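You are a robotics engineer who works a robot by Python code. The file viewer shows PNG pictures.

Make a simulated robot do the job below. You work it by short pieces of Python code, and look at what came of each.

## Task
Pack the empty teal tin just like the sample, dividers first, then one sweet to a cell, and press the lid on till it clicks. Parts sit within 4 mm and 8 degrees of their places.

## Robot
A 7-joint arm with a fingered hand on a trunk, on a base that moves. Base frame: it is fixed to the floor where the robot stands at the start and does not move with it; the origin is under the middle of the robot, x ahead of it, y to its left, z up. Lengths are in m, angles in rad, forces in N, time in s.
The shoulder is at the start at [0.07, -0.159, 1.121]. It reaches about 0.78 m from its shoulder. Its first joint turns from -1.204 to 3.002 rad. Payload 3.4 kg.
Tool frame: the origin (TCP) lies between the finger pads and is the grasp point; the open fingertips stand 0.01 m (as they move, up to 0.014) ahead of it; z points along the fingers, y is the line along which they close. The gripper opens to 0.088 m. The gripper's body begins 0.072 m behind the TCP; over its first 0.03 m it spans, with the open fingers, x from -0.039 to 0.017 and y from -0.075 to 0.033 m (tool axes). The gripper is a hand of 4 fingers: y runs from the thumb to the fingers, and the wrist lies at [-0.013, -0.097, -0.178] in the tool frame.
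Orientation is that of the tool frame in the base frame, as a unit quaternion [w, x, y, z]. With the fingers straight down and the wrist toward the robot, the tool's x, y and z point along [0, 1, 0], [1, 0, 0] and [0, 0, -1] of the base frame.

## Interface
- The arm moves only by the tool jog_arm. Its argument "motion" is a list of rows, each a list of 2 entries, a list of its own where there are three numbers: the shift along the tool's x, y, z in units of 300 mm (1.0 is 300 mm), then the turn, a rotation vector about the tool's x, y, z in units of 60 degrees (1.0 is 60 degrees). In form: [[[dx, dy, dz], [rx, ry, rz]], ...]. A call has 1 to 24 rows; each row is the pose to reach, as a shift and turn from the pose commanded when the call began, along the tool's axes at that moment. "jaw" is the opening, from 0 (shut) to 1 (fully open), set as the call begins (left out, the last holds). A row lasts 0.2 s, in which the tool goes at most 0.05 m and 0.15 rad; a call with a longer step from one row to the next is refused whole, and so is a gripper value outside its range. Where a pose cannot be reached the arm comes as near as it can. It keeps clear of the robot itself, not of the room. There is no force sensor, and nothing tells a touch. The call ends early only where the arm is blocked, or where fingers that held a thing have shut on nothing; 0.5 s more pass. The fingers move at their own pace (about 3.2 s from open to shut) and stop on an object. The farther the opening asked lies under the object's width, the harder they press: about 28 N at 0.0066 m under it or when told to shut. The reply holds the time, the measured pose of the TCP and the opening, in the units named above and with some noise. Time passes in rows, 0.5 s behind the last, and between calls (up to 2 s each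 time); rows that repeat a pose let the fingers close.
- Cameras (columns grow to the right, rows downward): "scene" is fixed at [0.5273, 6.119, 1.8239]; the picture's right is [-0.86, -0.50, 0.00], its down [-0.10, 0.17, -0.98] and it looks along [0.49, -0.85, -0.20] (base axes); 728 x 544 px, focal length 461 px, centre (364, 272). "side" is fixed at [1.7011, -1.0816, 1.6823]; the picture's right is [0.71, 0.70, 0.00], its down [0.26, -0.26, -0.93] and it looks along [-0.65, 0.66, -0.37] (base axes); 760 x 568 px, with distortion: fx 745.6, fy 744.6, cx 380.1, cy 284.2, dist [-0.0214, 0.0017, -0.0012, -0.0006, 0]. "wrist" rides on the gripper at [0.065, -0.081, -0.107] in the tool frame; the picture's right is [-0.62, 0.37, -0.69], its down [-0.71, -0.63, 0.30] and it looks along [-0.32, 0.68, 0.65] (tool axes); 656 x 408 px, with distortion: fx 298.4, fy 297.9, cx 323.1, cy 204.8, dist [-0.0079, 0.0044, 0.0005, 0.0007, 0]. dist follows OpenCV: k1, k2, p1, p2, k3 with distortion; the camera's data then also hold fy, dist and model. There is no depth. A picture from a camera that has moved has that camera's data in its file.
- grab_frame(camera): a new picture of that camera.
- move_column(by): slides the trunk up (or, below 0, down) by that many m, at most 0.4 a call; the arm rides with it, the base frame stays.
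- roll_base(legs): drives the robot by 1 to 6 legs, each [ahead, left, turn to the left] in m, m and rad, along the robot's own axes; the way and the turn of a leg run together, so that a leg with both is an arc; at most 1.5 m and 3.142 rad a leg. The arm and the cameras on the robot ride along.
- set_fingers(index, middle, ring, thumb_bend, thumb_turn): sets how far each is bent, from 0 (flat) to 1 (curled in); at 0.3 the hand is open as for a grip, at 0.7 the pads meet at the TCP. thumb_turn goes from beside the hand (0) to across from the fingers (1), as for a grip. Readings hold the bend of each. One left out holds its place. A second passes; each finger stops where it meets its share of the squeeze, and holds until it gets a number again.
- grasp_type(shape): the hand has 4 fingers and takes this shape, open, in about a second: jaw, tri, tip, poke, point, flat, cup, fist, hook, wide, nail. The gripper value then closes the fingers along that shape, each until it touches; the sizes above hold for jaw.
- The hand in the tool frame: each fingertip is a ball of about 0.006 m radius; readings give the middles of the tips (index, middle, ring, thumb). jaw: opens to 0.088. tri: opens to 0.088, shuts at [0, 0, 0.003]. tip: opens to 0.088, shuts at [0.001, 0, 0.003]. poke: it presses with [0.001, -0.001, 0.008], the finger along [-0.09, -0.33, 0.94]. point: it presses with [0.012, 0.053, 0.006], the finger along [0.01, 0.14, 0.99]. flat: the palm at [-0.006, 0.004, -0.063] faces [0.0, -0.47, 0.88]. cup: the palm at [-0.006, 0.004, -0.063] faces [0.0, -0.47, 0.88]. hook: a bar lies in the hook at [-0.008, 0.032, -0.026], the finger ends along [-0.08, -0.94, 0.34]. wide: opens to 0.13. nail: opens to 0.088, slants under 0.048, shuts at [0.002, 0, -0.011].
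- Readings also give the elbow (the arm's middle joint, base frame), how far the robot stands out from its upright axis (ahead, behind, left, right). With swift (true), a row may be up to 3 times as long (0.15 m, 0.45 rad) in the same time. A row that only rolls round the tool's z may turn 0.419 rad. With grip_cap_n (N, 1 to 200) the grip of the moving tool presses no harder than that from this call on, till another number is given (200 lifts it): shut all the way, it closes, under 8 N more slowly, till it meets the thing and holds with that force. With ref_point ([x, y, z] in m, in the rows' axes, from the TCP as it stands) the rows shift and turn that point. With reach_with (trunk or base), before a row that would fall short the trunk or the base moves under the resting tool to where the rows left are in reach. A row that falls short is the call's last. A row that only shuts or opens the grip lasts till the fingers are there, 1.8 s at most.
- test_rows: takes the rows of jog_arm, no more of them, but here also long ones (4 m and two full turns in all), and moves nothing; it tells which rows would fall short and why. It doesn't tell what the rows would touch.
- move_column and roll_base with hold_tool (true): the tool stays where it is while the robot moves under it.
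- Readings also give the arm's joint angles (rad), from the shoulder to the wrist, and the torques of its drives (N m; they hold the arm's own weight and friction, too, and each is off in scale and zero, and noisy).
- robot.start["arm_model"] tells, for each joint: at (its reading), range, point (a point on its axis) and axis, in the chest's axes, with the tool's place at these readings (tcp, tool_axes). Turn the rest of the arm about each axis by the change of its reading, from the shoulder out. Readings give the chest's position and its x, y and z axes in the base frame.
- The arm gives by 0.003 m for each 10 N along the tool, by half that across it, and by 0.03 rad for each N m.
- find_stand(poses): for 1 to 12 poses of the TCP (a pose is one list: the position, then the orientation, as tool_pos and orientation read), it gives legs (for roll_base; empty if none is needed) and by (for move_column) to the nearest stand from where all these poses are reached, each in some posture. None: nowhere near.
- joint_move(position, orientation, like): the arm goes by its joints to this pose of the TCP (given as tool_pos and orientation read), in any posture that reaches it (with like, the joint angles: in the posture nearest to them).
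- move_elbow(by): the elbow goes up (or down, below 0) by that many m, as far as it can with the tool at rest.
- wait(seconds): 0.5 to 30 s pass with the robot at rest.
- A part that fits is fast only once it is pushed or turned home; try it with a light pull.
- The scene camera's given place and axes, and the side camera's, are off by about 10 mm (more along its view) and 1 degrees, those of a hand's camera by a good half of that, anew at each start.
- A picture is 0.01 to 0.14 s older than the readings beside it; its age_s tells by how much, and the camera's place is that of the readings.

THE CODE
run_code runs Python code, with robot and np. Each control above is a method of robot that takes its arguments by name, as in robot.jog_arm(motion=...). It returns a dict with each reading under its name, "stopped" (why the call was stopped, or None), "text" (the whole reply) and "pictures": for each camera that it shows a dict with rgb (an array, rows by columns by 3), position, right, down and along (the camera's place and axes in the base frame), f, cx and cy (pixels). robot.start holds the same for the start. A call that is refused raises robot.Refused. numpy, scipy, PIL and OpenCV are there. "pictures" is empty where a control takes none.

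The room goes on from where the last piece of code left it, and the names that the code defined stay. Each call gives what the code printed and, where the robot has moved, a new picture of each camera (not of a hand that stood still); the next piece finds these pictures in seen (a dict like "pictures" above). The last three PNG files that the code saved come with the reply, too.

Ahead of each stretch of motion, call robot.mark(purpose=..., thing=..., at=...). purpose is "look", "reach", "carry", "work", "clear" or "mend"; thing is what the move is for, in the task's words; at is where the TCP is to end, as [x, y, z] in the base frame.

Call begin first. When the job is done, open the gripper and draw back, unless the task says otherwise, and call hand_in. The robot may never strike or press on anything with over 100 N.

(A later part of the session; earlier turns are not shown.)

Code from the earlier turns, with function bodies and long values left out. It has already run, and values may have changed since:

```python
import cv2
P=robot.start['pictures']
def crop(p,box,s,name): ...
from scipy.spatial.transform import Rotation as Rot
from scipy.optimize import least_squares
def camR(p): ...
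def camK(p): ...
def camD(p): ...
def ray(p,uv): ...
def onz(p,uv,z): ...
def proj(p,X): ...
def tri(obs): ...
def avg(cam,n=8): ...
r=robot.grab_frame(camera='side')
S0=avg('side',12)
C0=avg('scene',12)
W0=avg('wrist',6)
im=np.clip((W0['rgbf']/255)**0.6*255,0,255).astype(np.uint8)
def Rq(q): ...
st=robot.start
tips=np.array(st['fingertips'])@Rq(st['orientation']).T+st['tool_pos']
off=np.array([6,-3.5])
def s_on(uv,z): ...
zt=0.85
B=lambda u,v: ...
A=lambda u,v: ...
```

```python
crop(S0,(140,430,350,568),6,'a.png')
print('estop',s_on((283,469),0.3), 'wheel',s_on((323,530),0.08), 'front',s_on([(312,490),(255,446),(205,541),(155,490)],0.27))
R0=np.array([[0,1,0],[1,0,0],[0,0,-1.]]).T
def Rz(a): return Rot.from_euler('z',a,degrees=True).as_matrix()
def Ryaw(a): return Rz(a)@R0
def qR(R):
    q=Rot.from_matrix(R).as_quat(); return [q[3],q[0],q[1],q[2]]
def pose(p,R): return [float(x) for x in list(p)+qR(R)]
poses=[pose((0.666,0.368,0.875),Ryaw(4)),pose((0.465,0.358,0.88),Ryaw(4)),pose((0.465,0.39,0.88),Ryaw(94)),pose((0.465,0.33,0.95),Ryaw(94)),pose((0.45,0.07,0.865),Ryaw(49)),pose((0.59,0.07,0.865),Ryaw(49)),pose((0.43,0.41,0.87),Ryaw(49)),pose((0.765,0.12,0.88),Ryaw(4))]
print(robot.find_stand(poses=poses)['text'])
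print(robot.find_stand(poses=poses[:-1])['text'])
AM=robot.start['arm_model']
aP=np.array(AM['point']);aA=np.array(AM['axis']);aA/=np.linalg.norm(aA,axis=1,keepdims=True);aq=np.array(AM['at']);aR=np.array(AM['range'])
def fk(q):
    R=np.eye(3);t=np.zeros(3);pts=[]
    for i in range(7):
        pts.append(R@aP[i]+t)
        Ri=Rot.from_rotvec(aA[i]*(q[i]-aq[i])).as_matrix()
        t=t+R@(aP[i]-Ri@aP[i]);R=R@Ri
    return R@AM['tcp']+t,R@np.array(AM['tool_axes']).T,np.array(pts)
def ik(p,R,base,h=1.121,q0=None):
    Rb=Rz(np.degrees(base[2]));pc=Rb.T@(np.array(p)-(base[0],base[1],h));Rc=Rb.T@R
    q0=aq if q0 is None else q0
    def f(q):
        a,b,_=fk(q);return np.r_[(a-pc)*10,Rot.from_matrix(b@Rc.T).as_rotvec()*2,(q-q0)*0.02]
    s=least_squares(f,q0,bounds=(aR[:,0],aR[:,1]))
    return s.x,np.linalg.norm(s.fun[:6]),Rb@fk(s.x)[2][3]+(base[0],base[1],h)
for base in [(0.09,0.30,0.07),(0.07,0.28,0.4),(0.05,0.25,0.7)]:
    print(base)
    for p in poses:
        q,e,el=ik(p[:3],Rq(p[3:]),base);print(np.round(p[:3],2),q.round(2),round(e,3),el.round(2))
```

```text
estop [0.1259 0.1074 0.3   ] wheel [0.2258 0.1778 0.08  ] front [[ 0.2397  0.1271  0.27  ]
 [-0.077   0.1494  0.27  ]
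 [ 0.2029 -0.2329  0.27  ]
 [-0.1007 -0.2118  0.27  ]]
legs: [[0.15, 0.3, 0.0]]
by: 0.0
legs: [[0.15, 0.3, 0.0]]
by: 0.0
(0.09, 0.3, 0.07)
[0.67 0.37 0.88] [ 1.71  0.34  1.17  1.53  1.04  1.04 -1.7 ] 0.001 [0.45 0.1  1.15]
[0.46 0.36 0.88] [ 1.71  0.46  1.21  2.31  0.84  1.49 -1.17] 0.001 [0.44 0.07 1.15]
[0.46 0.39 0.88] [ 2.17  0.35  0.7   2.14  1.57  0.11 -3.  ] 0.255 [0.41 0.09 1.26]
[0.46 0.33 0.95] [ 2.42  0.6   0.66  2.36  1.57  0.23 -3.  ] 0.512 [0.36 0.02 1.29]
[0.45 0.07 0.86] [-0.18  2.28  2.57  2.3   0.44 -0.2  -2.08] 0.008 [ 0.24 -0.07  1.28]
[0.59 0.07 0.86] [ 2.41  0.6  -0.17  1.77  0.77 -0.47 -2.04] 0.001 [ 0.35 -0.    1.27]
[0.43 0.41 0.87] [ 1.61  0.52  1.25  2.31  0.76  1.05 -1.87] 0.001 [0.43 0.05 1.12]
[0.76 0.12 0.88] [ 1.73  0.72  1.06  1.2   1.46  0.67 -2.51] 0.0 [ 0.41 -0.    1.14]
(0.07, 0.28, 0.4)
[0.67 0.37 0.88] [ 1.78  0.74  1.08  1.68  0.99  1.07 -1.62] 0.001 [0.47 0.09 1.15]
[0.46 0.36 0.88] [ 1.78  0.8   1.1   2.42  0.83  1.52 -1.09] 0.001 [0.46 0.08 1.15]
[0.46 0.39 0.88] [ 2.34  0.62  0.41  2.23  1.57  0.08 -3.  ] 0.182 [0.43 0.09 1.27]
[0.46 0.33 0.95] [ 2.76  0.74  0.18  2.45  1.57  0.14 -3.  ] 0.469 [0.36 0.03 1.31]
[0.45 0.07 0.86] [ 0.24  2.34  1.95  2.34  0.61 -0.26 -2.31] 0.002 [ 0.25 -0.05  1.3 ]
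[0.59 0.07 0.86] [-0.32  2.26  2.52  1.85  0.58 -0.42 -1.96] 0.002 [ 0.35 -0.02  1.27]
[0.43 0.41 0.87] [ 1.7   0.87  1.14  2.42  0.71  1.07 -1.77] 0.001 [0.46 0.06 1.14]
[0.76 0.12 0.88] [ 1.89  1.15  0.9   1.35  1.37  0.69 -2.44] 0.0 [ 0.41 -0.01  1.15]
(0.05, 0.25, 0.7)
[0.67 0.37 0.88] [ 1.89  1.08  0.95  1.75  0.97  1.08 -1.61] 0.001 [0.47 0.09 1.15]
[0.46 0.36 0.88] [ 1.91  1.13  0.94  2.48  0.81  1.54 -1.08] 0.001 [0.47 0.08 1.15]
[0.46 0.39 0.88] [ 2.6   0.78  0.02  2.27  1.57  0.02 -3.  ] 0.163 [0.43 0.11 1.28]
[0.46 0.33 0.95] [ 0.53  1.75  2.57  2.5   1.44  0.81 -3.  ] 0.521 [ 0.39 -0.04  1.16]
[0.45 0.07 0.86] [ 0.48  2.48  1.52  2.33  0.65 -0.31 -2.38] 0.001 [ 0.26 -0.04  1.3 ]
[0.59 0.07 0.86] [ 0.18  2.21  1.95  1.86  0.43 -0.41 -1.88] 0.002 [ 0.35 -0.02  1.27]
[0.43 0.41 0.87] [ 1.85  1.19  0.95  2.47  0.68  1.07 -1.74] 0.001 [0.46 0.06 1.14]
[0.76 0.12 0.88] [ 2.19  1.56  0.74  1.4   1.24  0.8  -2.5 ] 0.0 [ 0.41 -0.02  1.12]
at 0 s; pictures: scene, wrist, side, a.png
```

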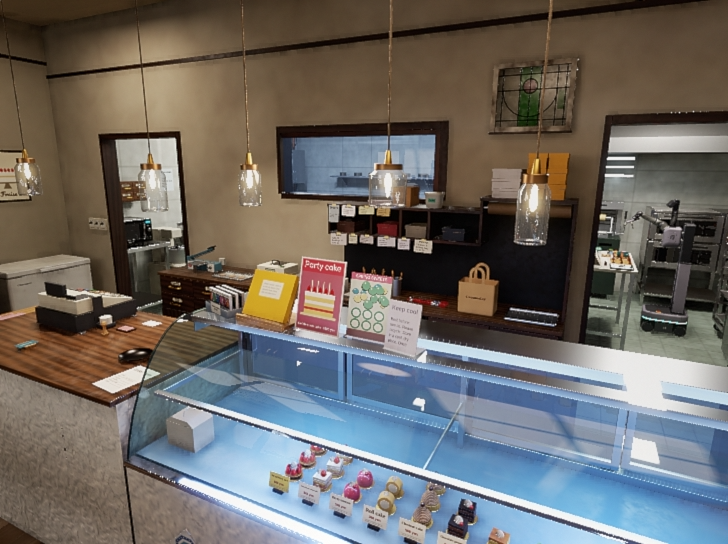

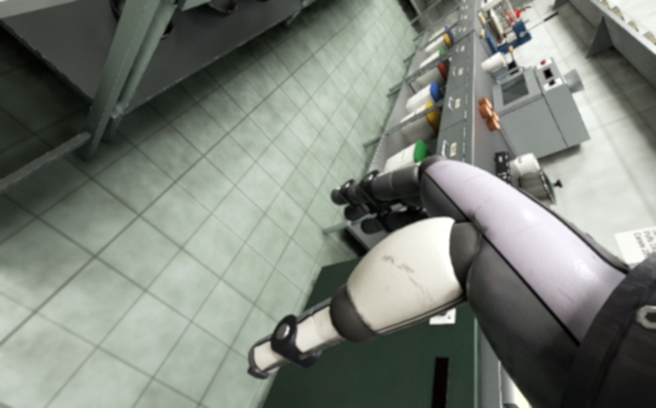

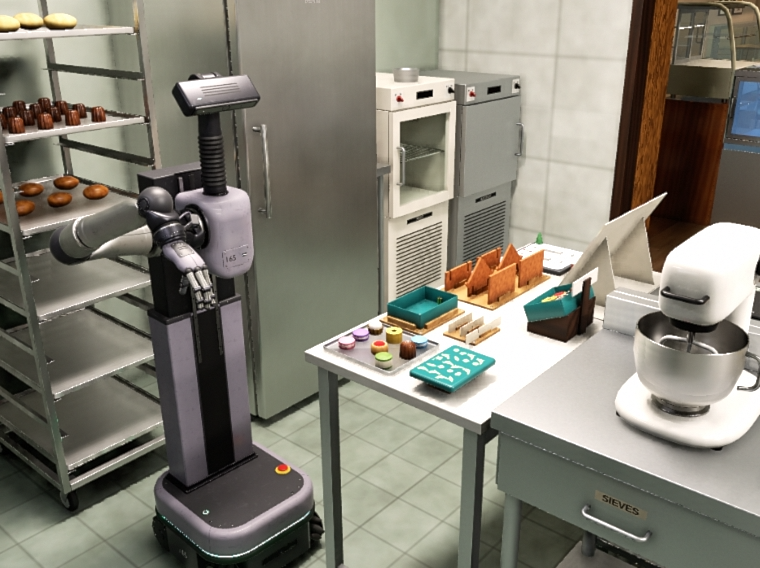

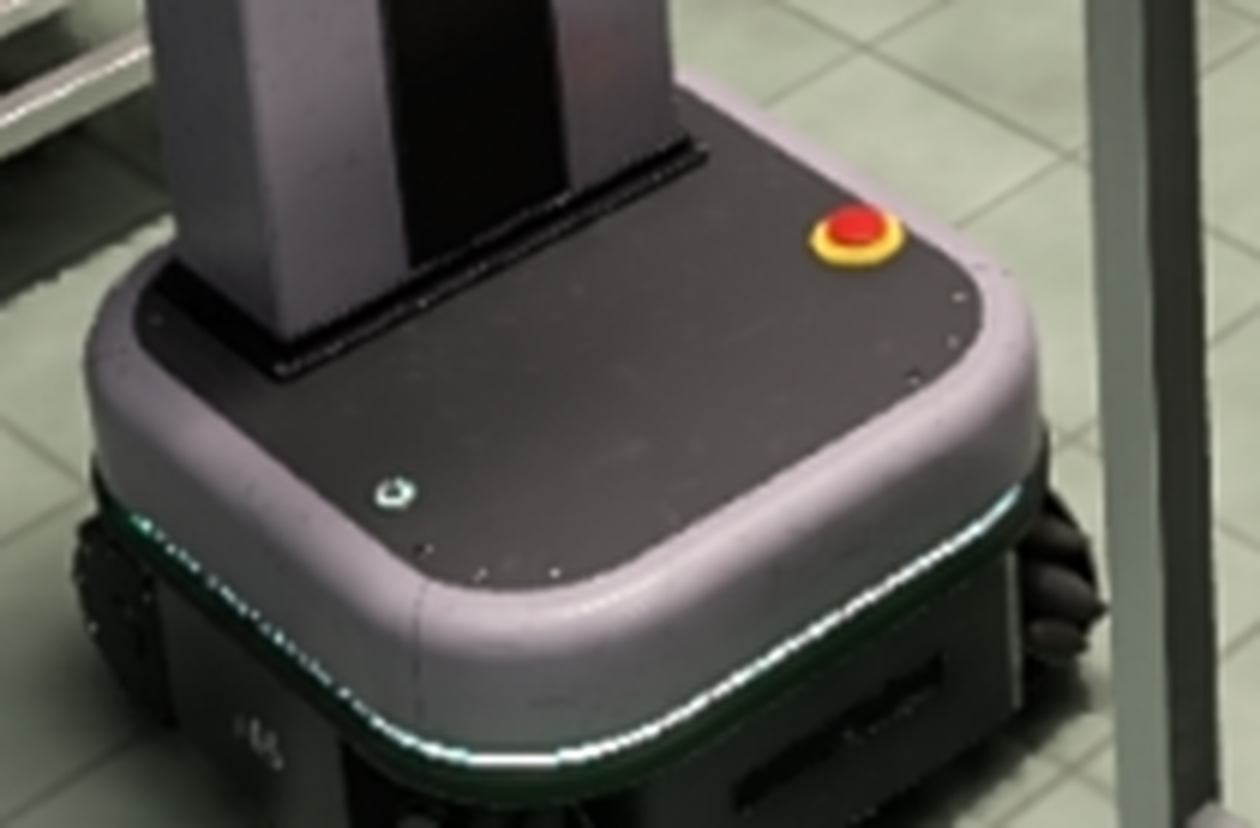

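```python
def rodr(a,t):
    K=np.array([[0,-a[2],a[1]],[a[2],0,-a[0]],[-a[1],a[0],0]]);return np.eye(3)+np.sin(t)*K+(1-np.cos(t))*K@K
TA=np.array(AM['tool_axes']).T;TP=np.array(AM['tcp'])
def fkJ(q):
    R=np.eye(3);t=np.zeros(3);pts=[];ax=[]
    for i in range(7):
        pts.append(R@aP[i]+t);ax.append(R@aA[i])
        Ri=rodr(aA[i],q[i]-aq[i]);t=t+R@(aP[i]-Ri@aP[i]);R=R@Ri
    p=R@TP+t;pts=np.array(pts);ax=np.array(ax)
    return p,R@TA,pts,np.vstack([np.cross(ax,p-pts).T,ax.T])
def ik2(p,R,base,h,q0,it=60):
    Rb=Rz(np.degrees(base[2]));pc=Rb.T@(np.array(p)-(base[0],base[1],h));Rc=Rb.T@R;q=np.array(q0,float)
    for k in range(it):
        a,b,pts,J=fkJ(q);e=np.r_[pc-a,Rot.from_matrix(Rc@b.T).as_rotvec()*0.3];J[3:]*=0.3
        Jp=J.T@np.linalg.inv(J@J.T+1e-4*np.eye(6))
        g=(np.exp(-(q-aR[:,0])*4)-np.exp(-(aR[:,1]-q)*4))*0.3*(k<it-8)
        dq=Jp@e+(np.eye(7)-Jp@J)@g;dq*=min(1,0.25/np.abs(dq).max());q=np.clip(q+dq,aR[:,0],aR[:,1])
    return q,np.linalg.norm(e),Rb@pts[3]+(base[0],base[1],h),np.min(np.r_[q-aR[:,0],aR[:,1]-q])
T=[((0.666,0.368,0.875),4),((0.465,0.358,0.88),4),((0.465,0.39,0.88),94),((0.465,0.33,0.93),94),((0.465,0.39,0.88),-86),((0.465,0.33,0.93),-86),((0.45,0.07,0.865),49),((0.45,0.07,0.865),-41),((0.59,0.07,0.865),49),((0.43,0.41,0.87),49),((0.43,0.41,0.87),-41),((0.765,0.12,0.88),4)]
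for base,h in [((0.09,0.30,0.07),1.121),((0.08,0.36,0.07),1.121),((0.06,0.2,0.07),1.121),((0.08,0.25,0.07),1.2),((0.08,0.25,0.07),1.03)]:
    print(base,h)
    for p,y in T:
        q,e,el,m=ik2(p,Ryaw(y),base,h,[1.7,.45,1.2,2.2,.85,1.4,-1.3]);print(p,y,q.round(2),round(e,3),el.round(2),round(m,2))
```

```text
(0.09, 0.3, 0.07) 1.121
(0.666, 0.368, 0.875) 4 [ 1.68  0.35  1.21  1.53  1.02  1.06 -1.71] 0.0 [0.45 0.1  1.14] 0.75
(0.465, 0.358, 0.88) 4 [ 1.92  0.36  1.05  2.31  0.92  1.33 -1.03] 0.0 [0.43 0.09 1.2 ] 0.2
(0.465, 0.39, 0.88) 94 [ 1.42  0.67  1.52  2.02  1.58  0.87 -3.  ] 0.129 [0.41 0.01 1.09] 0.0
(0.465, 0.33, 0.93) 94 [ 1.19  0.85  1.95  2.12  1.64  1.17 -3.  ] 0.158 [ 0.38 -0.03  1.06] 0.0
(0.465, 0.39, 0.88) -86 [ 1.93 -0.15  1.04  1.6   1.95  1.66 -0.04] 0.0 [0.43 0.23 1.2 ] 0.26
(0.465, 0.33, 0.93) -86 [ 2.17  0.03  0.98  1.85  2.04  1.59 -0.1 ] 0.0 [0.41 0.18 1.27] 0.42
(0.45, 0.07, 0.865) 49 [ 1.96  1.9   0.96  2.28  1.6   0.87 -3.  ] 0.181 [ 0.13 -0.13  1.08] 0.0
(0.45, 0.07, 0.865) -41 [ 1.84  1.52  0.92  2.51  0.63  1.58 -1.19] 0.031 [ 0.23 -0.13  1.12] 0.0
(0.59, 0.07, 0.865) 49 [ 1.3   1.36  1.65  1.74  1.81  0.81 -3.  ] 0.209 [ 0.27 -0.11  1.1 ] 0.0
(0.43, 0.41, 0.87) 49 [ 1.74  0.48  1.14  2.31  0.76  0.97 -1.77] 0.0 [0.44 0.06 1.15] 0.2
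(0.43, 0.41, 0.87) -41 [ 1.94 -0.14  1.11  1.94  1.52  1.58 -0.35] 0.0 [0.43 0.23 1.21] 0.27
(0.765, 0.12, 0.88) 4 [ 1.74  0.72  1.04  1.2   1.47  0.67 -2.51] 0.0 [ 0.41 -0.    1.15] 0.49
(0.08, 0.36, 0.07) 1.121
(0.666, 0.368, 0.875) 4 [ 1.72  0.51  1.16  1.61  1.02  0.98 -1.78] 0.0 [0.42 0.11 1.15] 0.91
(0.465, 0.358, 0.88) 4 [ 1.92  0.64  0.99  2.43  0.81  1.3  -1.17] 0.0 [0.4  0.08 1.19] 0.09
(0.465, 0.39, 0.88) 94 [ 1.23  0.85  1.75  2.05  1.61  1.01 -3.  ] 0.184 [0.37 0.03 1.06] 0.0
(0.465, 0.33, 0.93) 94 [ 1.04  0.99  2.14  2.12  1.72  1.25 -3.  ] 0.213 [ 0.33 -0.    1.05] 0.0
(0.465, 0.39, 0.88) -86 [ 2.02  0.01  0.94  1.79  1.92  1.56 -0.06] 0.0 [0.42 0.25 1.23] 0.41
(0.465, 0.33, 0.93) -86 [ 2.24  0.18  0.87  1.99  1.98  1.52 -0.15] 0.0 [0.39 0.19 1.28] 0.48
(0.45, 0.07, 0.865) 49 [ 2.38  2.05  0.75  2.08  1.63  1.16 -3.  ] 0.251 [ 0.12 -0.05  1.03] 0.0
(0.45, 0.07, 0.865) -41 [ 1.71  1.74  1.09  2.49  0.62  1.42 -1.46] 0.0 [ 0.16 -0.07  1.11] 0.03
(0.59, 0.07, 0.865) 49 [ 1.16  1.36  1.82  1.52  1.95  0.92 -3.  ] 0.287 [ 0.26 -0.05  1.09] 0.0
(0.43, 0.41, 0.87) 49 [ 1.82  0.72  1.03  2.41  0.74  0.86 -1.88] 0.0 [0.4  0.06 1.16] 0.1
(0.43, 0.41, 0.87) -41 [ 2.02  0.02  1.01  2.14  1.46  1.49 -0.33] 0.0 [0.42 0.24 1.23] 0.38
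(0.765, 0.12, 0.88) 4 [ 1.65  0.78  1.18  1.05  1.58  0.69 -2.8 ] 0.0 [0.39 0.05 1.13] 0.21
(0.06, 0.2, 0.07) 1.121
(0.666, 0.368, 0.875) 4 [ 1.54 -0.03  1.36  1.01  1.04  1.1  -1.9 ] 0.0 [0.42 0.1  1.11] 0.37
(0.465, 0.358, 0.88) 4 [ 1.78  0.08  1.2   1.92  1.01  1.37 -1.16] 0.0 [0.42 0.07 1.17] 0.48
(0.465, 0.39, 0.88) 94 [ 1.41  0.3   1.56  1.65  1.58  0.9  -3.  ] 0.125 [0.42 0.01 1.08] 0.0
(0.465, 0.33, 0.93) 94 [ 1.36  0.5   1.77  1.83  1.59  1.09 -3.  ] 0.132 [ 0.4  -0.04  1.07] 0.0
(0.465, 0.39, 0.88) -86 [ 1.67 -0.4   1.17  0.94  1.76  1.9  -0.25] 0.031 [0.38 0.2  1.14] 0.0
(0.465, 0.33, 0.93) -86 [ 1.99 -0.26  1.07  1.33  2.03  1.77 -0.21] 0.0 [0.38 0.16 1.22] 0.14
(0.45, 0.07, 0.865) 49 [ 2.38  1.41  0.41  2.35  1.28  0.59 -2.95] 0.0 [ 0.22 -0.22  1.14] 0.05
(0.45, 0.07, 0.865) -41 [ 2.14  0.72  0.65  2.43  1.01  1.42 -0.62] 0.0 [ 0.35 -0.11  1.22] 0.08
(0.59, 0.07, 0.865) 49 [ 1.45  1.12  1.47  1.76  1.6   0.74 -3.  ] 0.099 [ 0.3  -0.18  1.1 ] 0.0
(0.43, 0.41, 0.87) 49 [ 1.62  0.16  1.29  1.93  0.89  1.   -1.89] 0.0 [0.42 0.05 1.13] 0.56
(0.43, 0.41, 0.87) -41 [ 1.73 -0.37  1.22  1.42  1.42  1.73 -0.59] 0.0 [0.38 0.19 1.15] 0.04
(0.765, 0.12, 0.88) 4 [ 1.63  0.42  1.17  0.95  1.43  0.76 -2.44] 0.0 [ 0.41 -0.02  1.13] 0.56
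(0.08, 0.25, 0.07) 1.2
(0.666, 0.368, 0.875) 4 [ 1.44  0.14  1.26  1.22  0.87  1.01 -1.72] 0.0 [0.44 0.11 1.15] 0.54
(0.465, 0.358, 0.88) 4 [ 1.6   0.19  1.06  2.04  0.73  1.38 -1.05] 0.0 [0.44 0.09 1.19] 0.48
(0.465, 0.39, 0.88) 94 [ 1.99  0.02  0.59  1.78  0.59 -0.16 -1.95] 0.0 [0.42 0.13 1.29] 0.42
(0.465, 0.33, 0.93) 94 [ 1.38  0.69  1.48  1.96  1.58  0.82 -3.  ] 0.155 [ 0.4  -0.04  1.16] 0.0
(0.465, 0.39, 0.88) -86 [ 1.56 -0.3   1.07  1.22  1.69  1.75 -0.08] 0.0 [0.41 0.22 1.19] 0.1
(0.465, 0.33, 0.93) -86 [ 1.85 -0.13  1.    1.58  1.87  1.63 -0.04] 0.0 [0.42 0.18 1.26] 0.28
(0.45, 0.07, 0.865) 49 [ 1.84  1.58  0.7   2.23  1.23  0.46 -3.  ] 0.066 [ 0.2  -0.18  1.18] 0.0
(0.45, 0.07, 0.865) -41 [ 1.8   0.97  0.62  2.39  0.59  1.46 -0.67] 0.0 [ 0.35 -0.11  1.22] 0.12
(0.59, 0.07, 0.865) 49 [ 2.09  0.66  0.12  1.69  0.89 -0.27 -2.21] 0.0 [ 0.38 -0.06  1.29] 0.79
(0.43, 0.41, 0.87) 49 [ 1.47  0.28  1.13  2.03  0.58  0.96 -1.76] 0.0 [0.44 0.06 1.16] 0.48
(0.43, 0.41, 0.87) -41 [ 1.54 -0.25  1.1   1.61  1.24  1.69 -0.43] 0.0 [0.42 0.21 1.18] 0.15
(0.765, 0.12, 0.88) 4 [ 1.56  0.51  1.01  1.01  1.4   0.55 -2.37] 0.0 [0.42 0.   1.18] 0.63
(0.08, 0.25, 0.07) 1.03
(0.666, 0.368, 0.875) 4 [ 1.82  0.19  1.3   1.36  1.23  1.17 -1.85] 0.0 [0.43 0.09 1.09] 0.59
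(0.465, 0.358, 0.88) 4 [ 2.12  0.27  1.24  2.16  1.28  1.33 -1.19] 0.0 [0.4  0.07 1.17] 0.35
(0.465, 0.39, 0.88) 94 [ 1.4   0.47  1.85  1.89  1.6   1.17 -3.  ] 0.098 [0.43 0.01 0.99] 0.0
(0.465, 0.33, 0.93) 94 [ 1.29  0.57  2.15  1.98  1.66  1.42 -3.  ] 0.109 [ 0.41 -0.02  0.98] 0.0
(0.465, 0.39, 0.88) -86 [ 2.11 -0.28  1.11  1.35  2.14  1.8  -0.2 ] 0.0 [0.38 0.22 1.15] 0.13
(0.465, 0.33, 0.93) -86 [ 2.33 -0.09  1.06  1.59  2.24  1.76 -0.27] 0.0 [0.37 0.16 1.21] 0.25
(0.45, 0.07, 0.865) 49 [ 2.15  1.77  1.09  2.4   1.65  1.07 -3.  ] 0.087 [ 0.16 -0.18  1.  ] 0.0
(0.45, 0.07, 0.865) -41 [ 2.37  1.21  0.81  2.51  1.14  1.67 -1.06] 0.036 [ 0.27 -0.15  1.1 ] 0.0
(0.59, 0.07, 0.865) 49 [ 1.46  1.29  1.74  1.83  1.73  1.02 -3.  ] 0.129 [ 0.28 -0.15  1.02] 0.0
(0.43, 0.41, 0.87) 49 [ 1.91  0.35  1.36  2.18  1.16  1.02 -1.91] 0.0 [0.42 0.05 1.11] 0.33
(0.43, 0.41, 0.87) -41 [ 2.16 -0.21  1.24  1.75  1.77  1.62 -0.56] 0.0 [0.38 0.2  1.17] 0.19
(0.765, 0.12, 0.88) 4 [ 1.83  0.63  1.2   1.16  1.49  0.9  -2.52] 0.0 [ 0.41 -0.03  1.08] 0.48
at 0 s; pictures: none, as the robot has not moved
```

```python
T=[((0.666,0.368,0.875),4),((0.465,0.358,0.94),4),((0.465,0.39,0.875),-86),((0.45,0.07,0.865),-20),((0.45,0.185,0.93),-30),((0.59,0.07,0.865),-20),((0.43,0.41,0.87),-41),((0.44,0.30,0.94),-41),((0.765,0.12,0.88),4)]
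res=[]
import itertools
for x,y,hd,h in itertools.product([0.02,0.05,0.08],[0.28,0.33,0.38],[0.0,0.2,0.4],[1.121,1.19]):
    ms=[]
    for p,yw in T:
        q,e,el,m=ik2(p,Ryaw(yw),(x,y,hd),h,[1.7,.45,1.2,2.0,.85,1.4,-1.3],30);ms.append(m-e*10)
    res.append((min(ms),x,y,hd,h,np.round(ms,2)))
res.sort(key=lambda r:-r[0])
for r in res[:14]:print(r)
print([r for r in res if r[4]<1.15][:4])
```

```text
(np.float64(0.11349370560474857), 0.05, 0.28, 0.0, 1.19, array([0.47, 0.43, 0.11, 0.19, 0.16, 0.73, 0.2 , 0.44, 0.12]))
(np.float64(0.08208421498922178), 0.02, 0.28, 0.2, 1.121, array([0.76, 0.35, 0.32, 0.08, 0.09, 0.65, 0.42, 0.36, 0.17]))
(np.float64(0.07063984046252995), 0.05, 0.28, 0.0, 1.121, array([0.52, 0.39, 0.12, 0.07, 0.11, 0.64, 0.21, 0.4 , 0.22]))
(np.float64(0.0584794893153844), 0.08, 0.28, 0.0, 1.19, array([0.53, 0.34, 0.12, 0.09, 0.06, 0.6 , 0.17, 0.35, 0.46]))
(np.float64(0.05577377271909525), 0.02, 0.28, 0.2, 1.19, array([0.71, 0.38, 0.33, 0.2 , 0.14, 0.74, 0.41, 0.39, 0.06]))
(np.float64(0.050890030999190414), 0.05, 0.33, 0.0, 1.121, array([0.67, 0.27, 0.27, 0.11, 0.05, 0.67, 0.34, 0.27, 0.05]))
(np.float64(0.03491121272516072), 0.05, 0.28, 0.2, 1.19, array([0.77, 0.29, 0.34, 0.1 , 0.03, 0.61, 0.38, 0.3 , 0.39]))
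(np.float64(0.0235339136782182), 0.02, 0.28, 0.4, 1.19, array([1.02, 0.25, 0.39, 0.13, 0.02, 0.64, 0.46, 0.25, 0.26]))
(np.float64(-0.005276867074102862), 0.08, 0.33, 0.0, 1.19, array([ 0.68,  0.21,  0.27,  0.13, -0.01,  0.64,  0.3 ,  0.21,  0.26]))
(np.float64(-0.022747811634962284), 0.02, 0.33, 0.4, 1.19, array([ 1.07,  0.14,  0.42,  0.2 , -0.02,  0.7 ,  0.47,  0.13,  0.02]))
(np.float64(-0.05560745554546631), 0.05, 0.33, 0.2, 1.19, array([ 0.92,  0.17,  0.4 ,  0.16, -0.06,  0.66,  0.45,  0.17,  0.18]))
(np.float64(-0.06214647102256114), 0.02, 0.33, 0.2, 1.121, array([ 0.91,  0.23,  0.38,  0.14,  0.04,  0.69,  0.47,  0.23, -0.06]))
(np.float64(-0.10371453785009319), 0.08, 0.38, 0.0, 1.19, array([ 0.82,  0.1 ,  0.4 ,  0.21, -0.1 ,  0.7 ,  0.43,  0.1 ,  0.01]))
(np.float64(-0.11886879771170791), 0.05, 0.28, 0.2, 1.121, array([ 0.82,  0.25,  0.34, -0.12, -0.09,  0.51,  0.39,  0.27,  0.39]))
[(np.float64(0.08208421498922178), 0.02, 0.28, 0.2, 1.121, array([0.76, 0.35, 0.32, 0.08, 0.09, 0.65, 0.42, 0.36, 0.17])), (np.float64(0.07063984046252995), 0.05, 0.28, 0.0, 1.121, array([0.52, 0.39, 0.12, 0.07, 0.11, 0.64, 0.21, 0.4 , 0.22])), (np.float64(0.050890030999190414), 0.05, 0.33, 0.0, 1.121, array([0.67, 0.27, 0.27, 0.11, 0.05, 0.67, 0.34, 0.27, 0.05])), (np.float64(-0.06214647102256114), 0.02, 0.33, 0.2, 1.121, array([ 0.91,  0.23,  0.38,  0.14,  0.04,  0.69,  0.47,  0.23, -0.06]))]
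at 0 s; pictures: none, as the robot has not moved
```

```python
print('floor things',s_on([(265,421),(68,510),(320,395)],0))
robot.mark(purpose='reach',thing='long divider',at=[0.551,0.036,1.114])
r=robot.roll_base(legs=[[0.048,0.277,0.2]]);print(r['text'])
last=r
V={}
V[1]=avg('wrist',6);S1=avg('side',6)
crop(V[1],(0,0,656,408),2,'a.png')
```

```text
floor things [[-0.5385  0.5284  0.    ]
 [-0.5591 -0.321   0.    ]
 [-0.5384  0.8379  0.    ]]
t: 2.3
tool_pos: [0.5524, 0.0267, 1.1165]
orientation: [0.0, 0.631, 0.776, 0.0]
gripper_width: 0.0878
shape: jaw
bend: [0.3, 0.3, 0.3, 0.3, 0.97]
fingertips: [[0.0049, 0.0492, 0.0019], [-0.0095, 0.0498, 0.0034], [-0.0224, 0.05, -0.0003], [-0.0003, -0.05, 0.0011]]
joint angles: [2.538, 1.417, 1.075, 1.792, 1.58, 1.386, -2.779]
joint torques: [7.04, -7.67, 5.33, -1.81, -0.1, -0.33, -0.01]
elbow: [0.2247, -0.1309, 1.1706]
trunk travel left (down, up): [-0.743, 0.097]
robot x, y, heading: [0.0243, 0.2708, 0.205]
stands out: [0.536, 0.247, 0.252, 0.495]
chest position: [0.021, 0.2661, 1.1205]
chest axes: [[0.9789, 0.2046, -0.0002], [-0.2046, 0.9789, 0.0013], [0.0005, -0.0012, 1.0]]
at 2 s; pictures: scene, wrist, side, a.png
```

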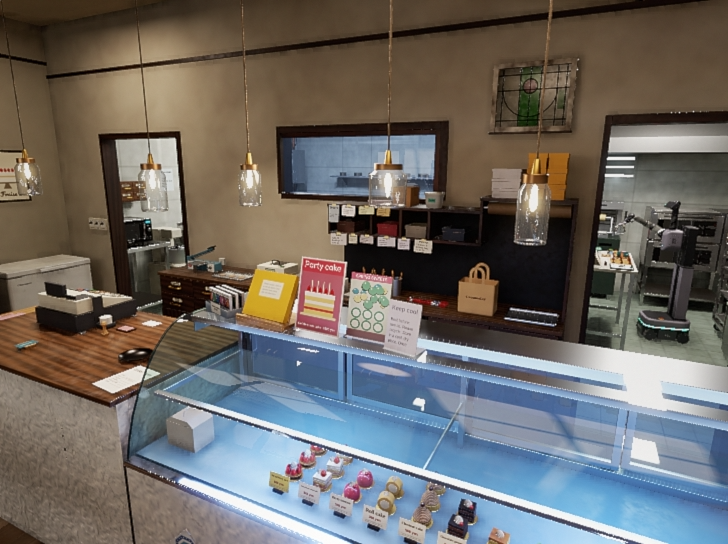

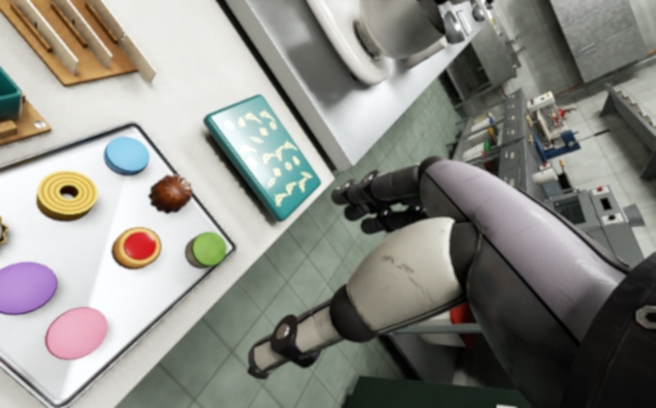

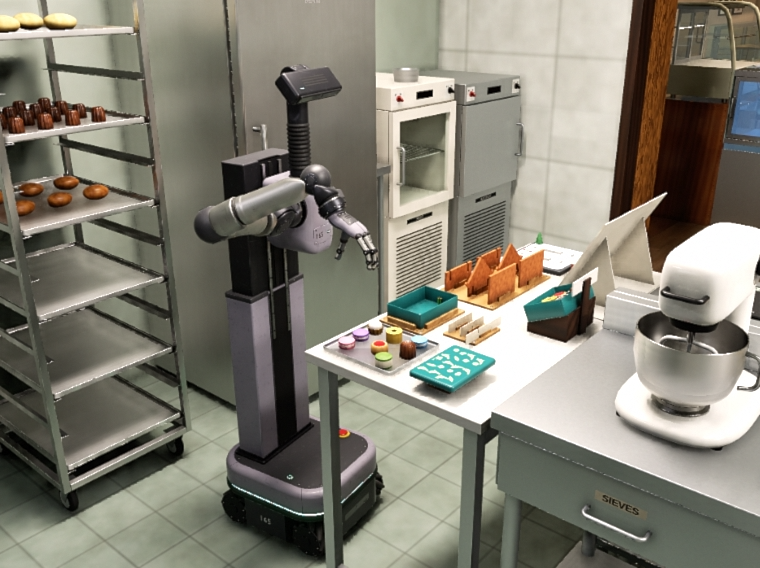

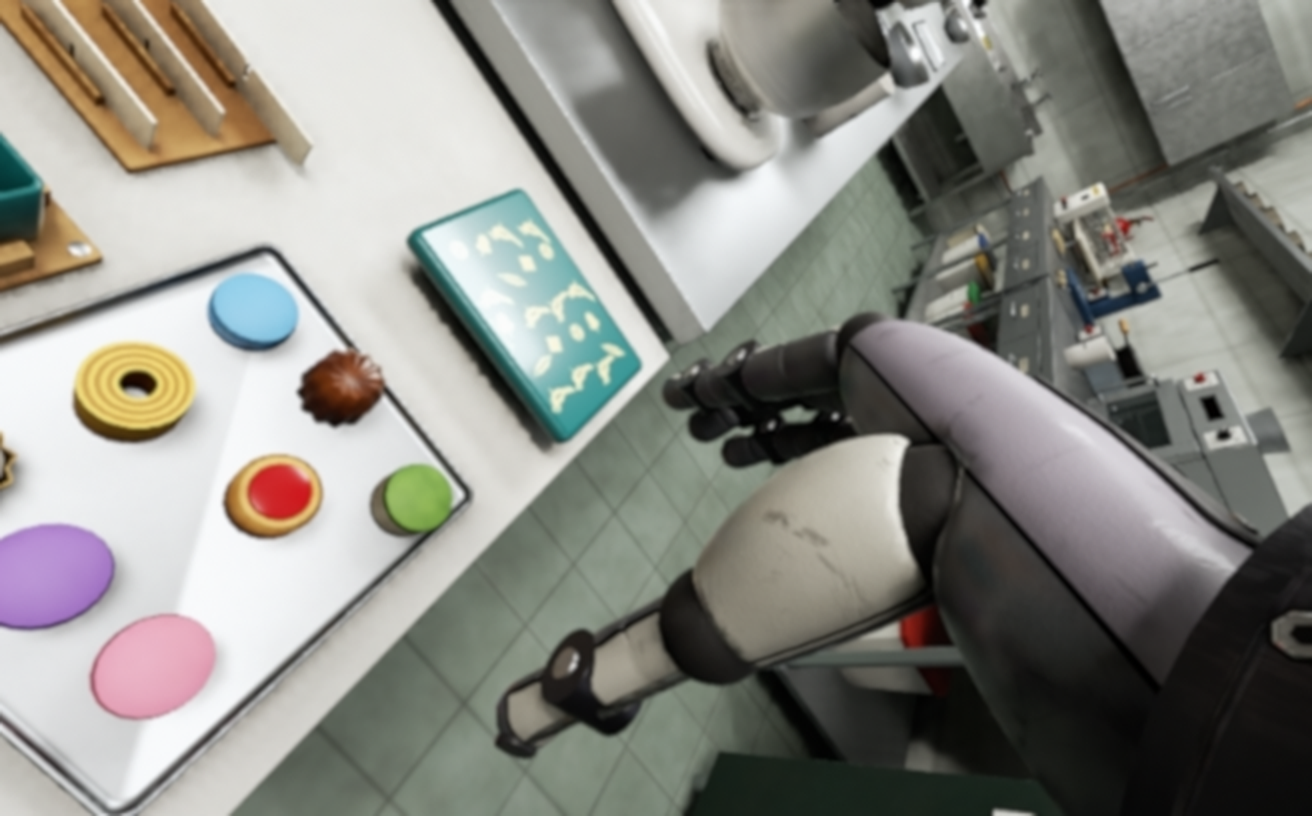

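```python
for i in range(5):
    p=robot.grab_frame(camera='wrist')['pictures']['wrist'];print(p['position'],p['right'],p['along'],p['age_s'])
print(seen['wrist']['position'])
for p,rd in((P['wrist'],st),(V[1],last)):
    R=Rq(rd['orientation']);print(R.T@(p['position']-rd['tool_pos']),(R.T@camR(p)).T.ravel())
def fkread(rd):
    a,b,_=fk(np.array(rd['joint angles']));C=np.array(rd['chest axes']).T
    return C@a+rd['chest position'],C@b
print(fkread(st)[0],st['tool_pos'],fkread(last)[0],last['tool_pos'])
H=lambda u,v:np.array((u/2-.25,v/2-.25))
for n,a,b in [('baum',H(138,382),B(216,500)),('blue',H(254,310),B(445,577)),('jam',H(280,490),B(87,615)),('pink',H(153,666),A(187,440)),('green',H(418,498),A(335,503)),('tablecorner',H(668,353),(481,424)),('board',H(101,257),B(460,535)),('rack',H(131,169),B(660,530)),('long',H(312,146),B(865,540))]:
    print(n,tri([(V[1],a),(S0,np.array(b)+off)]))
print(robot.test_rows(motion=[[[0,0,0],[0,0,0]]]))
```

```text
[0.4593 0.0727 1.2229] [ 0.4879 -0.532   0.6921] [ 0.7352 -0.177  -0.6544] 0.032
[0.4593 0.0727 1.2229] [ 0.4879 -0.532   0.6921] [ 0.7352 -0.177  -0.6544] 0.032
[0.4593 0.0727 1.2229] [ 0.4879 -0.532   0.6921] [ 0.7352 -0.177  -0.6544] 0.032
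[0.4593 0.0727 1.2229] [ 0.4879 -0.532   0.6921] [ 0.7352 -0.177  -0.6544] 0.032
[0.4593 0.0727 1.2229] [ 0.4879 -0.532   0.6921] [ 0.7352 -0.177  -0.6544] 0.032
[0.4593 0.0727 1.2229]
[ 0.0649 -0.0798 -0.1091] [-0.6206  0.3664 -0.6932 -0.7139 -0.6296  0.3064 -0.3242  0.6851  0.6523]
[ 0.064  -0.0818 -0.1064] [-0.6203  0.3692 -0.6921 -0.7147 -0.6296  0.3047 -0.3232  0.6836  0.6544]
[ 0.4717 -0.3432  1.1169] [0.4718, -0.3452, 1.1144] [0.5521 0.0282 1.1165] [0.5524, 0.0267, 1.1165]
baum (array([0.5476, 0.1553, 0.9003]), [array([-0.1513,  0.898 ]), array([ 0.2976, -0.1197])])
blue (array([0.6143, 0.1724, 0.8919]), [array([ 0.2504, -1.7094]), array([-0.65  ,  0.3542])])
jam (array([0.5671, 0.0839, 0.896 ]), [array([-0.0865,  0.5408]), array([ 0.2109, -0.0551])])
pink (array([0.4893, 0.0492, 0.8904]), [array([-0.4441,  1.9637]), array([ 0.6041, -0.0197])])
green (array([0.6212, 0.0408, 0.8968]), [array([ 0.0384, -0.3146]), array([-0.1471,  0.0385])])
tablecorner (array([0.9354, 0.0032, 0.8647]), [array([ 0.0186, -0.0897]), array([-0.0762,  0.0469])])
board (array([0.5765, 0.2239, 0.8757]), [array([ 0.0514, -0.4333]), array([-0.1422,  0.0836])])
rack (array([0.6146, 0.2652, 0.8754]), [array([ 0.1088, -1.2999]), array([-0.4127,  0.3099])])
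long (array([0.6975, 0.2487, 0.9036]), [array([ 0.3779, -2.8406]), array([-0.9926,  0.889 ])])
{'stopped': None, 'text': 'every row is in reach\nfingertips at the last pose, as now bent (base frame): [[0.599, 0.042, 1.114], [0.603, 0.028, 1.113], [0.606, 0.015, 1.116], [0.503, 0.017, 1.115]]', 'every row is in reach': '', 'fingertips at the last pose, as now bent (base frame)': [[0.599, 0.042, 1.114], [0.603, 0.028, 1.113], [0.606, 0.015, 1.116], [0.503, 0.017, 1.115]], 'pictures': {}}
at 2 s; pictures: scene, wrist, side
```

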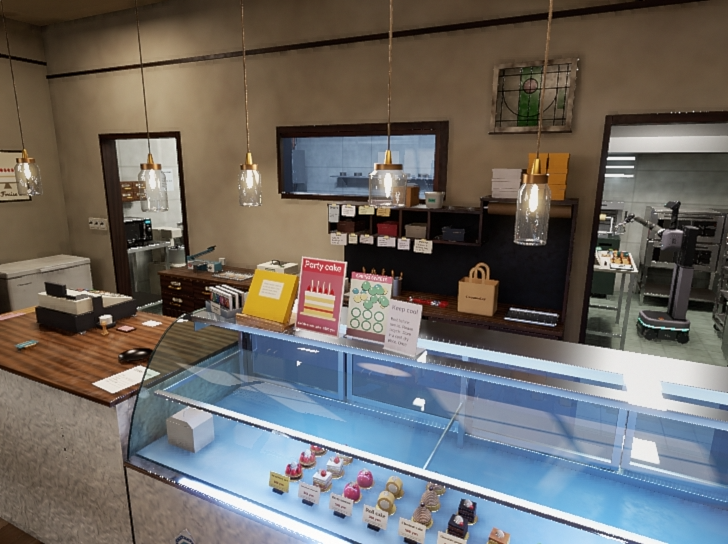

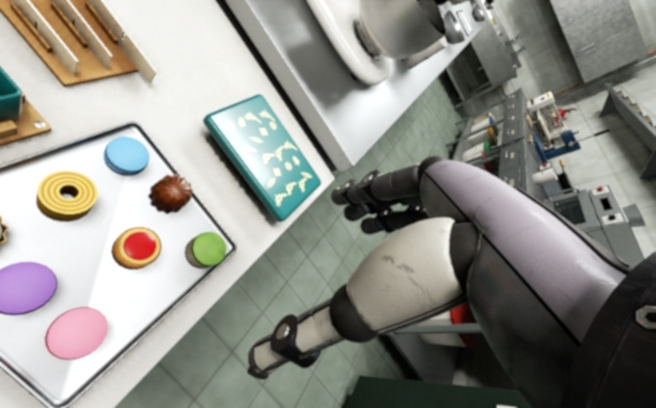

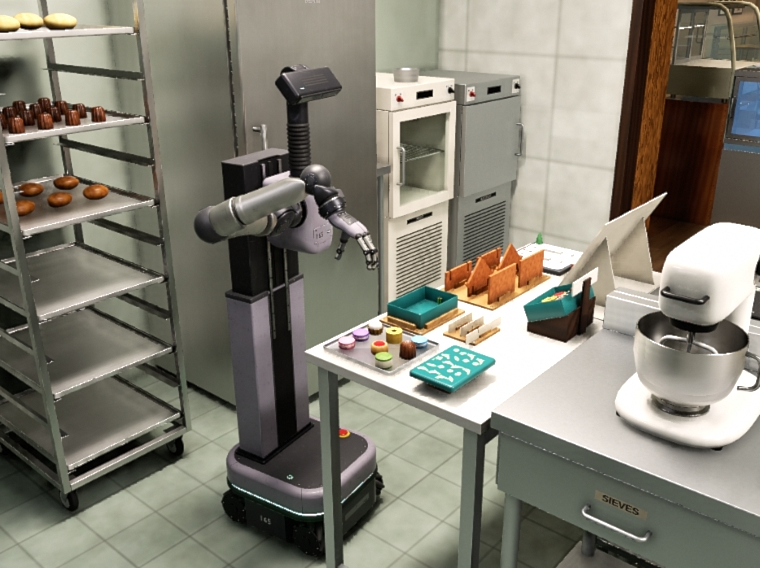

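```python
from scipy.spatial.transform import Slerp
from scipy.interpolate import CubicSpline
cT=np.array([0.065,-0.081,-0.107])
cR=Rot.from_matrix([Rq(st['orientation']).T@camR(P['wrist']),Rq(last['orientation']).T@camR(V[1])]).mean().as_matrix()
LOG=[(st,P['wrist']),(last,V[1])]
def tcp_of(p):
    R=camR(p)@cR.T; return p['position']-R@cT,R
def cam_at(p,R,t=None,Rc=None):
    c={k:v for k,v in P['wrist'].items() if k!='rgb'};M=R@(cR if Rc is None else Rc)
    c.update(position=np.array(p)+R@(cT if t is None else t),right=M[:,0],down=M[:,1],along=M[:,2]);return c
def ypr(R): return Rot.from_matrix(R@R0.T).as_euler('zyx',degrees=True)
CMD=list(tcp_of(V[1]));print(CMD[0],ypr(CMD[1]))
def plan(wps,v=0.16,w=0.55,blend=0.03,nmin=1):
    # polyline through (p,R) waypoints, corners rounded, eased in time
    ps=[np.array(CMD[0])]+[np.array(a,float) for a,b in wps];Rs=[CMD[1]]+[b for a,b in wps]
    d=[max(np.linalg.norm(ps[i+1]-ps[i])/v,np.linalg.norm(Rot.from_matrix(Rs[i+1]@Rs[i].T).as_rotvec())/w,1e-4) for i in range(len(wps))]
    s=np.r_[0,np.cumsum(d)];Tt=s[-1]
    rv=np.array([Rot.from_matrix(CMD[1].T@R).as_rotvec() for R in Rs]);X=np.c_[np.array(ps),rv]
    def lin(u): return np.array([np.interp(u,s,X[:,k]) for k in range(6)]).T
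    def at(u):
        b=min(blend/v,u,Tt-u);return lin(np.linspace(u-b,u+b,21)).mean(0)
    ta=min(0.4,Tt);n=max(nmin,int(np.ceil((Tt+ta)/0.2)));tt=np.linspace(0,Tt+ta,400)
    vel=np.minimum(1,np.minimum(tt,tt[-1]-tt)/ta);cu=np.r_[0,np.cumsum((vel[1:]+vel[:-1]))];cu*=Tt/cu[-1]
    us=np.interp(np.arange(1,n+1)/n*tt[-1],tt,cu);us[-1]=Tt
    Y=[at(u) for u in us]
    return [(y[:3],CMD[1]@Rot.from_rotvec(y[3:]).as_matrix()) for y in Y]
def rows_of(seq):
    return [[(CMD[1].T@(p-CMD[0])/0.3).tolist(),(Rot.from_matrix(CMD[1].T@R).as_rotvec()/np.radians(60)).tolist()] for p,R in seq]
def report(r):
    global last,ACT
    last=r;pw=r['pictures'].get('wrist') or robot.grab_frame(camera='wrist')['pictures']['wrist']
    LOG.append((r,pw));ACT=tcp_of(pw)
    print('stopped',r['stopped'],'| act',ACT[0],ypr(ACT[1]).round(2),'| act-cmd mm',((ACT[0]-CMD[0])*1000).round(1),'| w',r['gripper_width'],'bend',r['bend'])
    print('  q',r['joint angles'],'tau',r['joint torques'],'chest',r['chest position'],'\n  tips',r['fingertips'])
def run(seq,**kw):
    while seq:
        part,seq=seq[:24],seq[24:]
        r=robot.jog_arm(motion=rows_of(part),**kw)
        CMD[0],CMD[1]=np.array(part[-1][0]),part[-1][1]
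        if r['stopped']: print(r['text']);break
    report(r);return r
def go(wps,v=0.16,w=0.55,blend=0.03,nmin=1,**kw):
    seq=plan(wps,v,w,blend,nmin)
    t=robot.test_rows(motion=rows_of(seq if len(seq)<=24 else [seq[i] for i in np.linspace(0,len(seq)-1,24).astype(int)]))['text']
    if not t.startswith('every row is in reach'): print(t);raise RuntimeError('reach')
    return run(seq,**kw)
zt=0.87
tinrim=s_on([B(158,262),B(497,97),B(790,187),B(450,352)],zt+0.05)
samp=s_on([A(895,302),A(1050,280),A(1017,228)],zt+0.07);print(tinrim,samp,s_on([A(910,403),A(1065,445),A(1172,370)],zt))
sampc=np.array([[0.74,0.44,0.93],[0.85,0.45,0.98],[0.84,0.62,0.98],[0.73,0.61,0.93]])
divs=s_on([B(708,447),B(915,340),B(865,540),B(1178,372)],zt+0.033);print(divs)
print('ginger',s_on([A(757,295),A(860,255),A(583,245),A(675,265)],zt+0.004))
for p,y in [((0.52,0.28,1.01),15),((0.5,0.29,1.0),15),((0.52,0.29,1.0),30),((0.69,0.42,1.04),25),((0.69,0.40,1.02),40),((0.70,0.45,1.04),20)]:
    c=cam_at(p,Ryaw(y));print(p,y,'tin',proj(c,tinrim).round().tolist(),'samp',proj(c,sampc).round().tolist(),'div',proj(c,divs).round().tolist())
    print(robot.test_rows(motion=rows_of(plan([(p,Ryaw(y))])))['text'][:300])
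```

```text
[0.5517 0.0256 1.1158] [11.8053  0.0816 -0.012 ]
[[0.4505 0.2323 0.92  ]
 [0.4338 0.4024 0.92  ]
 [0.5457 0.4082 0.92  ]
 [0.5552 0.2428 0.92  ]] [[0.7379 0.436  0.94  ]
 [0.789  0.5381 0.94  ]
 [0.7233 0.6035 0.94  ]] [[0.7501 0.4443 0.87  ]
 [0.8554 0.4596 0.87  ]
 [0.845  0.6107 0.87  ]]
[[0.6256 0.2731 0.903 ]
 [0.6204 0.3742 0.903 ]
 [0.6953 0.2555 0.903 ]
 [0.6889 0.409  0.903 ]]
ginger [[0.5761 0.5136 0.874 ]
 [0.5843 0.6268 0.874 ]
 [0.4289 0.501  0.874 ]
 [0.5007 0.5175 0.874 ]]
(0.52, 0.28, 1.01) 15 tin [[178.0, 438.0], [-90.0, 176.0], [154.0, 112.0], [286.0, 296.0]] samp [[300.0, 50.0], [369.0, 16.0], [298.0, -116.0], [211.0, -99.0]] div [[303.0, 227.0], [244.0, 139.0], [344.0, 211.0], [272.0, 94.0]]
every row is in reach
fingertips at the last pose, as now bent (base frame): [[0.566, 0.299, 1.008], [0.571, 0.286, 1.007], [0.574, 0.272, 1.01], [0.472, 0.269, 1.009]]
(0.5, 0.29, 1.0) 15 tin [[225.0, 420.0], [-9.0, 171.0], [192.0, 112.0], [314.0, 289.0]] samp [[319.0, 52.0], [384.0, 18.0], [316.0, -110.0], [235.0, -92.0]] div [[325.0, 223.0], [270.0, 138.0], [362.0, 209.0], [293.0, 95.0]]
every row is in reach
fingertips at the last pose, as now bent (base frame): [[0.546, 0.309, 0.998], [0.551, 0.296, 0.997], [0.554, 0.282, 1.0], [0.452, 0.279, 0.999]]
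(0.52, 0.29, 1.0) 30 tin [[151.0, 454.0], [-1.0, 129.0], [211.0, 122.0], [296.0, 325.0]] samp [[350.0, 98.0], [418.0, 79.0], [370.0, -30.0], [296.0, -26.0]] div [[324.0, 260.0], [284.0, 164.0], [368.0, 255.0], [317.0, 131.0]]
every row is in reach
fingertips at the last pose, as now bent (base frame): [[0.56, 0.32, 0.998], [0.568, 0.309, 0.997], [0.575, 0.297, 1.0], [0.477, 0.267, 0.999]]
(0.69, 0.42, 1.04) 25 tin [[-15568.0, 31345.0], [-63531.0, 41261.0], [-118.0, 505.0], [76.0, 888.0]] samp [[255.0, 240.0], [360.0, 182.0], [286.0, 29.0], [163.0, 58.0]] div [[200.0, 556.0], [126.0, 416.0], [288.0, 475.0], [203.0, 306.0]]
every row is in reach
fingertips at the last pose, as now bent (base frame): [[0.732, 0.447, 1.039], [0.739, 0.434, 1.038], [0.745, 0.422, 1.041], [0.645, 0.4, 1.04]]
(0.69, 0.4, 1.02) 40 tin [[-1631998502.0, 1859803861.0], [-155408.0, 39249.0], [-163.0, 357.0], [-261.0, 1177.0]] samp [[273.0, 224.0], [388.0, 194.0], [340.0, 47.0], [227.0, 48.0]] div [[129.0, 572.0], [99.0, 365.0], [253.0, 506.0], [206.0, 278.0]]
would fall short: row 15 (row 15: joint 7 at its end (1 is at the shoulder); short by 0.008 m and 0.017 rad; another posture of the arm reaches the last pose; with reach_with the robot looks for a place from which the rows are in reach)
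fingertips at the last pose, as now bent (base frame): [[0.724,
(0.7, 0.45, 1.04) 20 tin [[-8045.0, 22955.0], [-130667.0, 122190.0], [-103.0, 635.0], [141.0, 954.0]] samp [[259.0, 273.0], [361.0, 199.0], [275.0, 42.0], [146.0, 88.0]] div [[231.0, 597.0], [145.0, 475.0], [308.0, 500.0], [212.0, 347.0]]
every row is in reach
fingertips at the last pose, as now bent (base frame): [[0.744, 0.473, 1.039], [0.75, 0.46, 1.038], [0.755, 0.447, 1.041], [0.653, 0.434, 1.04]]
at 2 s; pictures: scene, wrist, side
```

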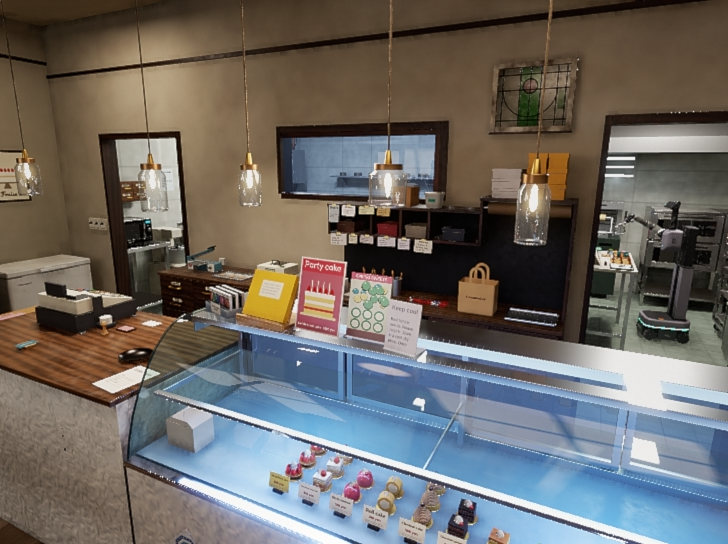

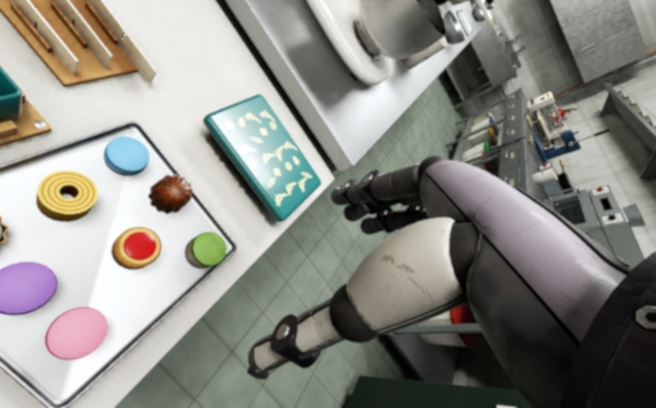

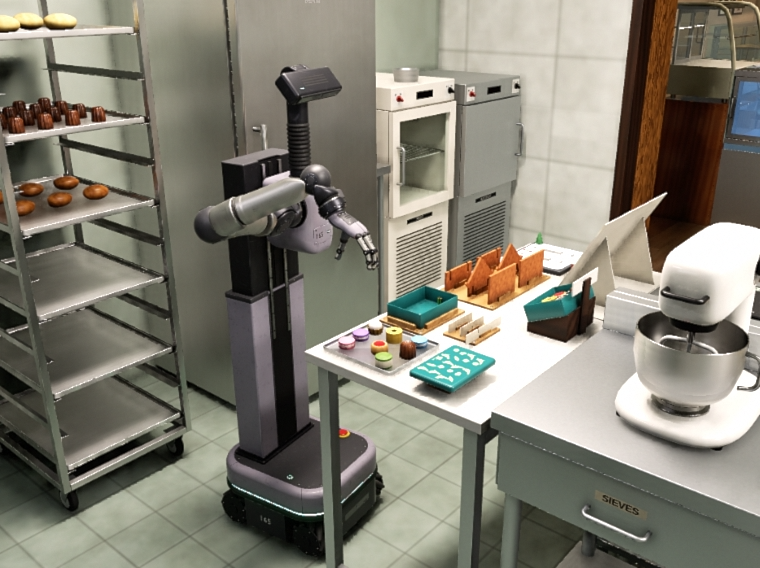

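```python
robot.mark(purpose='reach',thing='long divider',at=[0.50,0.28,1.01])
go([((0.50,0.28,1.01),Ryaw(18))],v=0.2)
V[2]=avg('wrist',6);S2=avg('side',6)
crop(V[2],(0,0,440,408),3,'a.png')
```

```text
stopped None | act [0.5009 0.2792 1.0125] [18.1   0.15  0.19] | act-cmd mm [ 0.9 -0.8  2.5] | w 0.0878 bend [0.3, 0.3, 0.3, 0.3, 0.97]
  q [2.272, 0.88, 1.031, 2.166, 1.328, 1.079, -1.904] tau [9.66, -3.18, 5.43, -2.85, -0.2, -0.03, 0.07] chest [0.0213, 0.2668, 1.121] 
  tips [[0.0049, 0.0492, 0.0019], [-0.0095, 0.0498, 0.0034], [-0.0224, 0.05, -0.0003], [-0.0003, -0.05, 0.0011]]
at 5 s; pictures: scene, wrist, side, a.png
```

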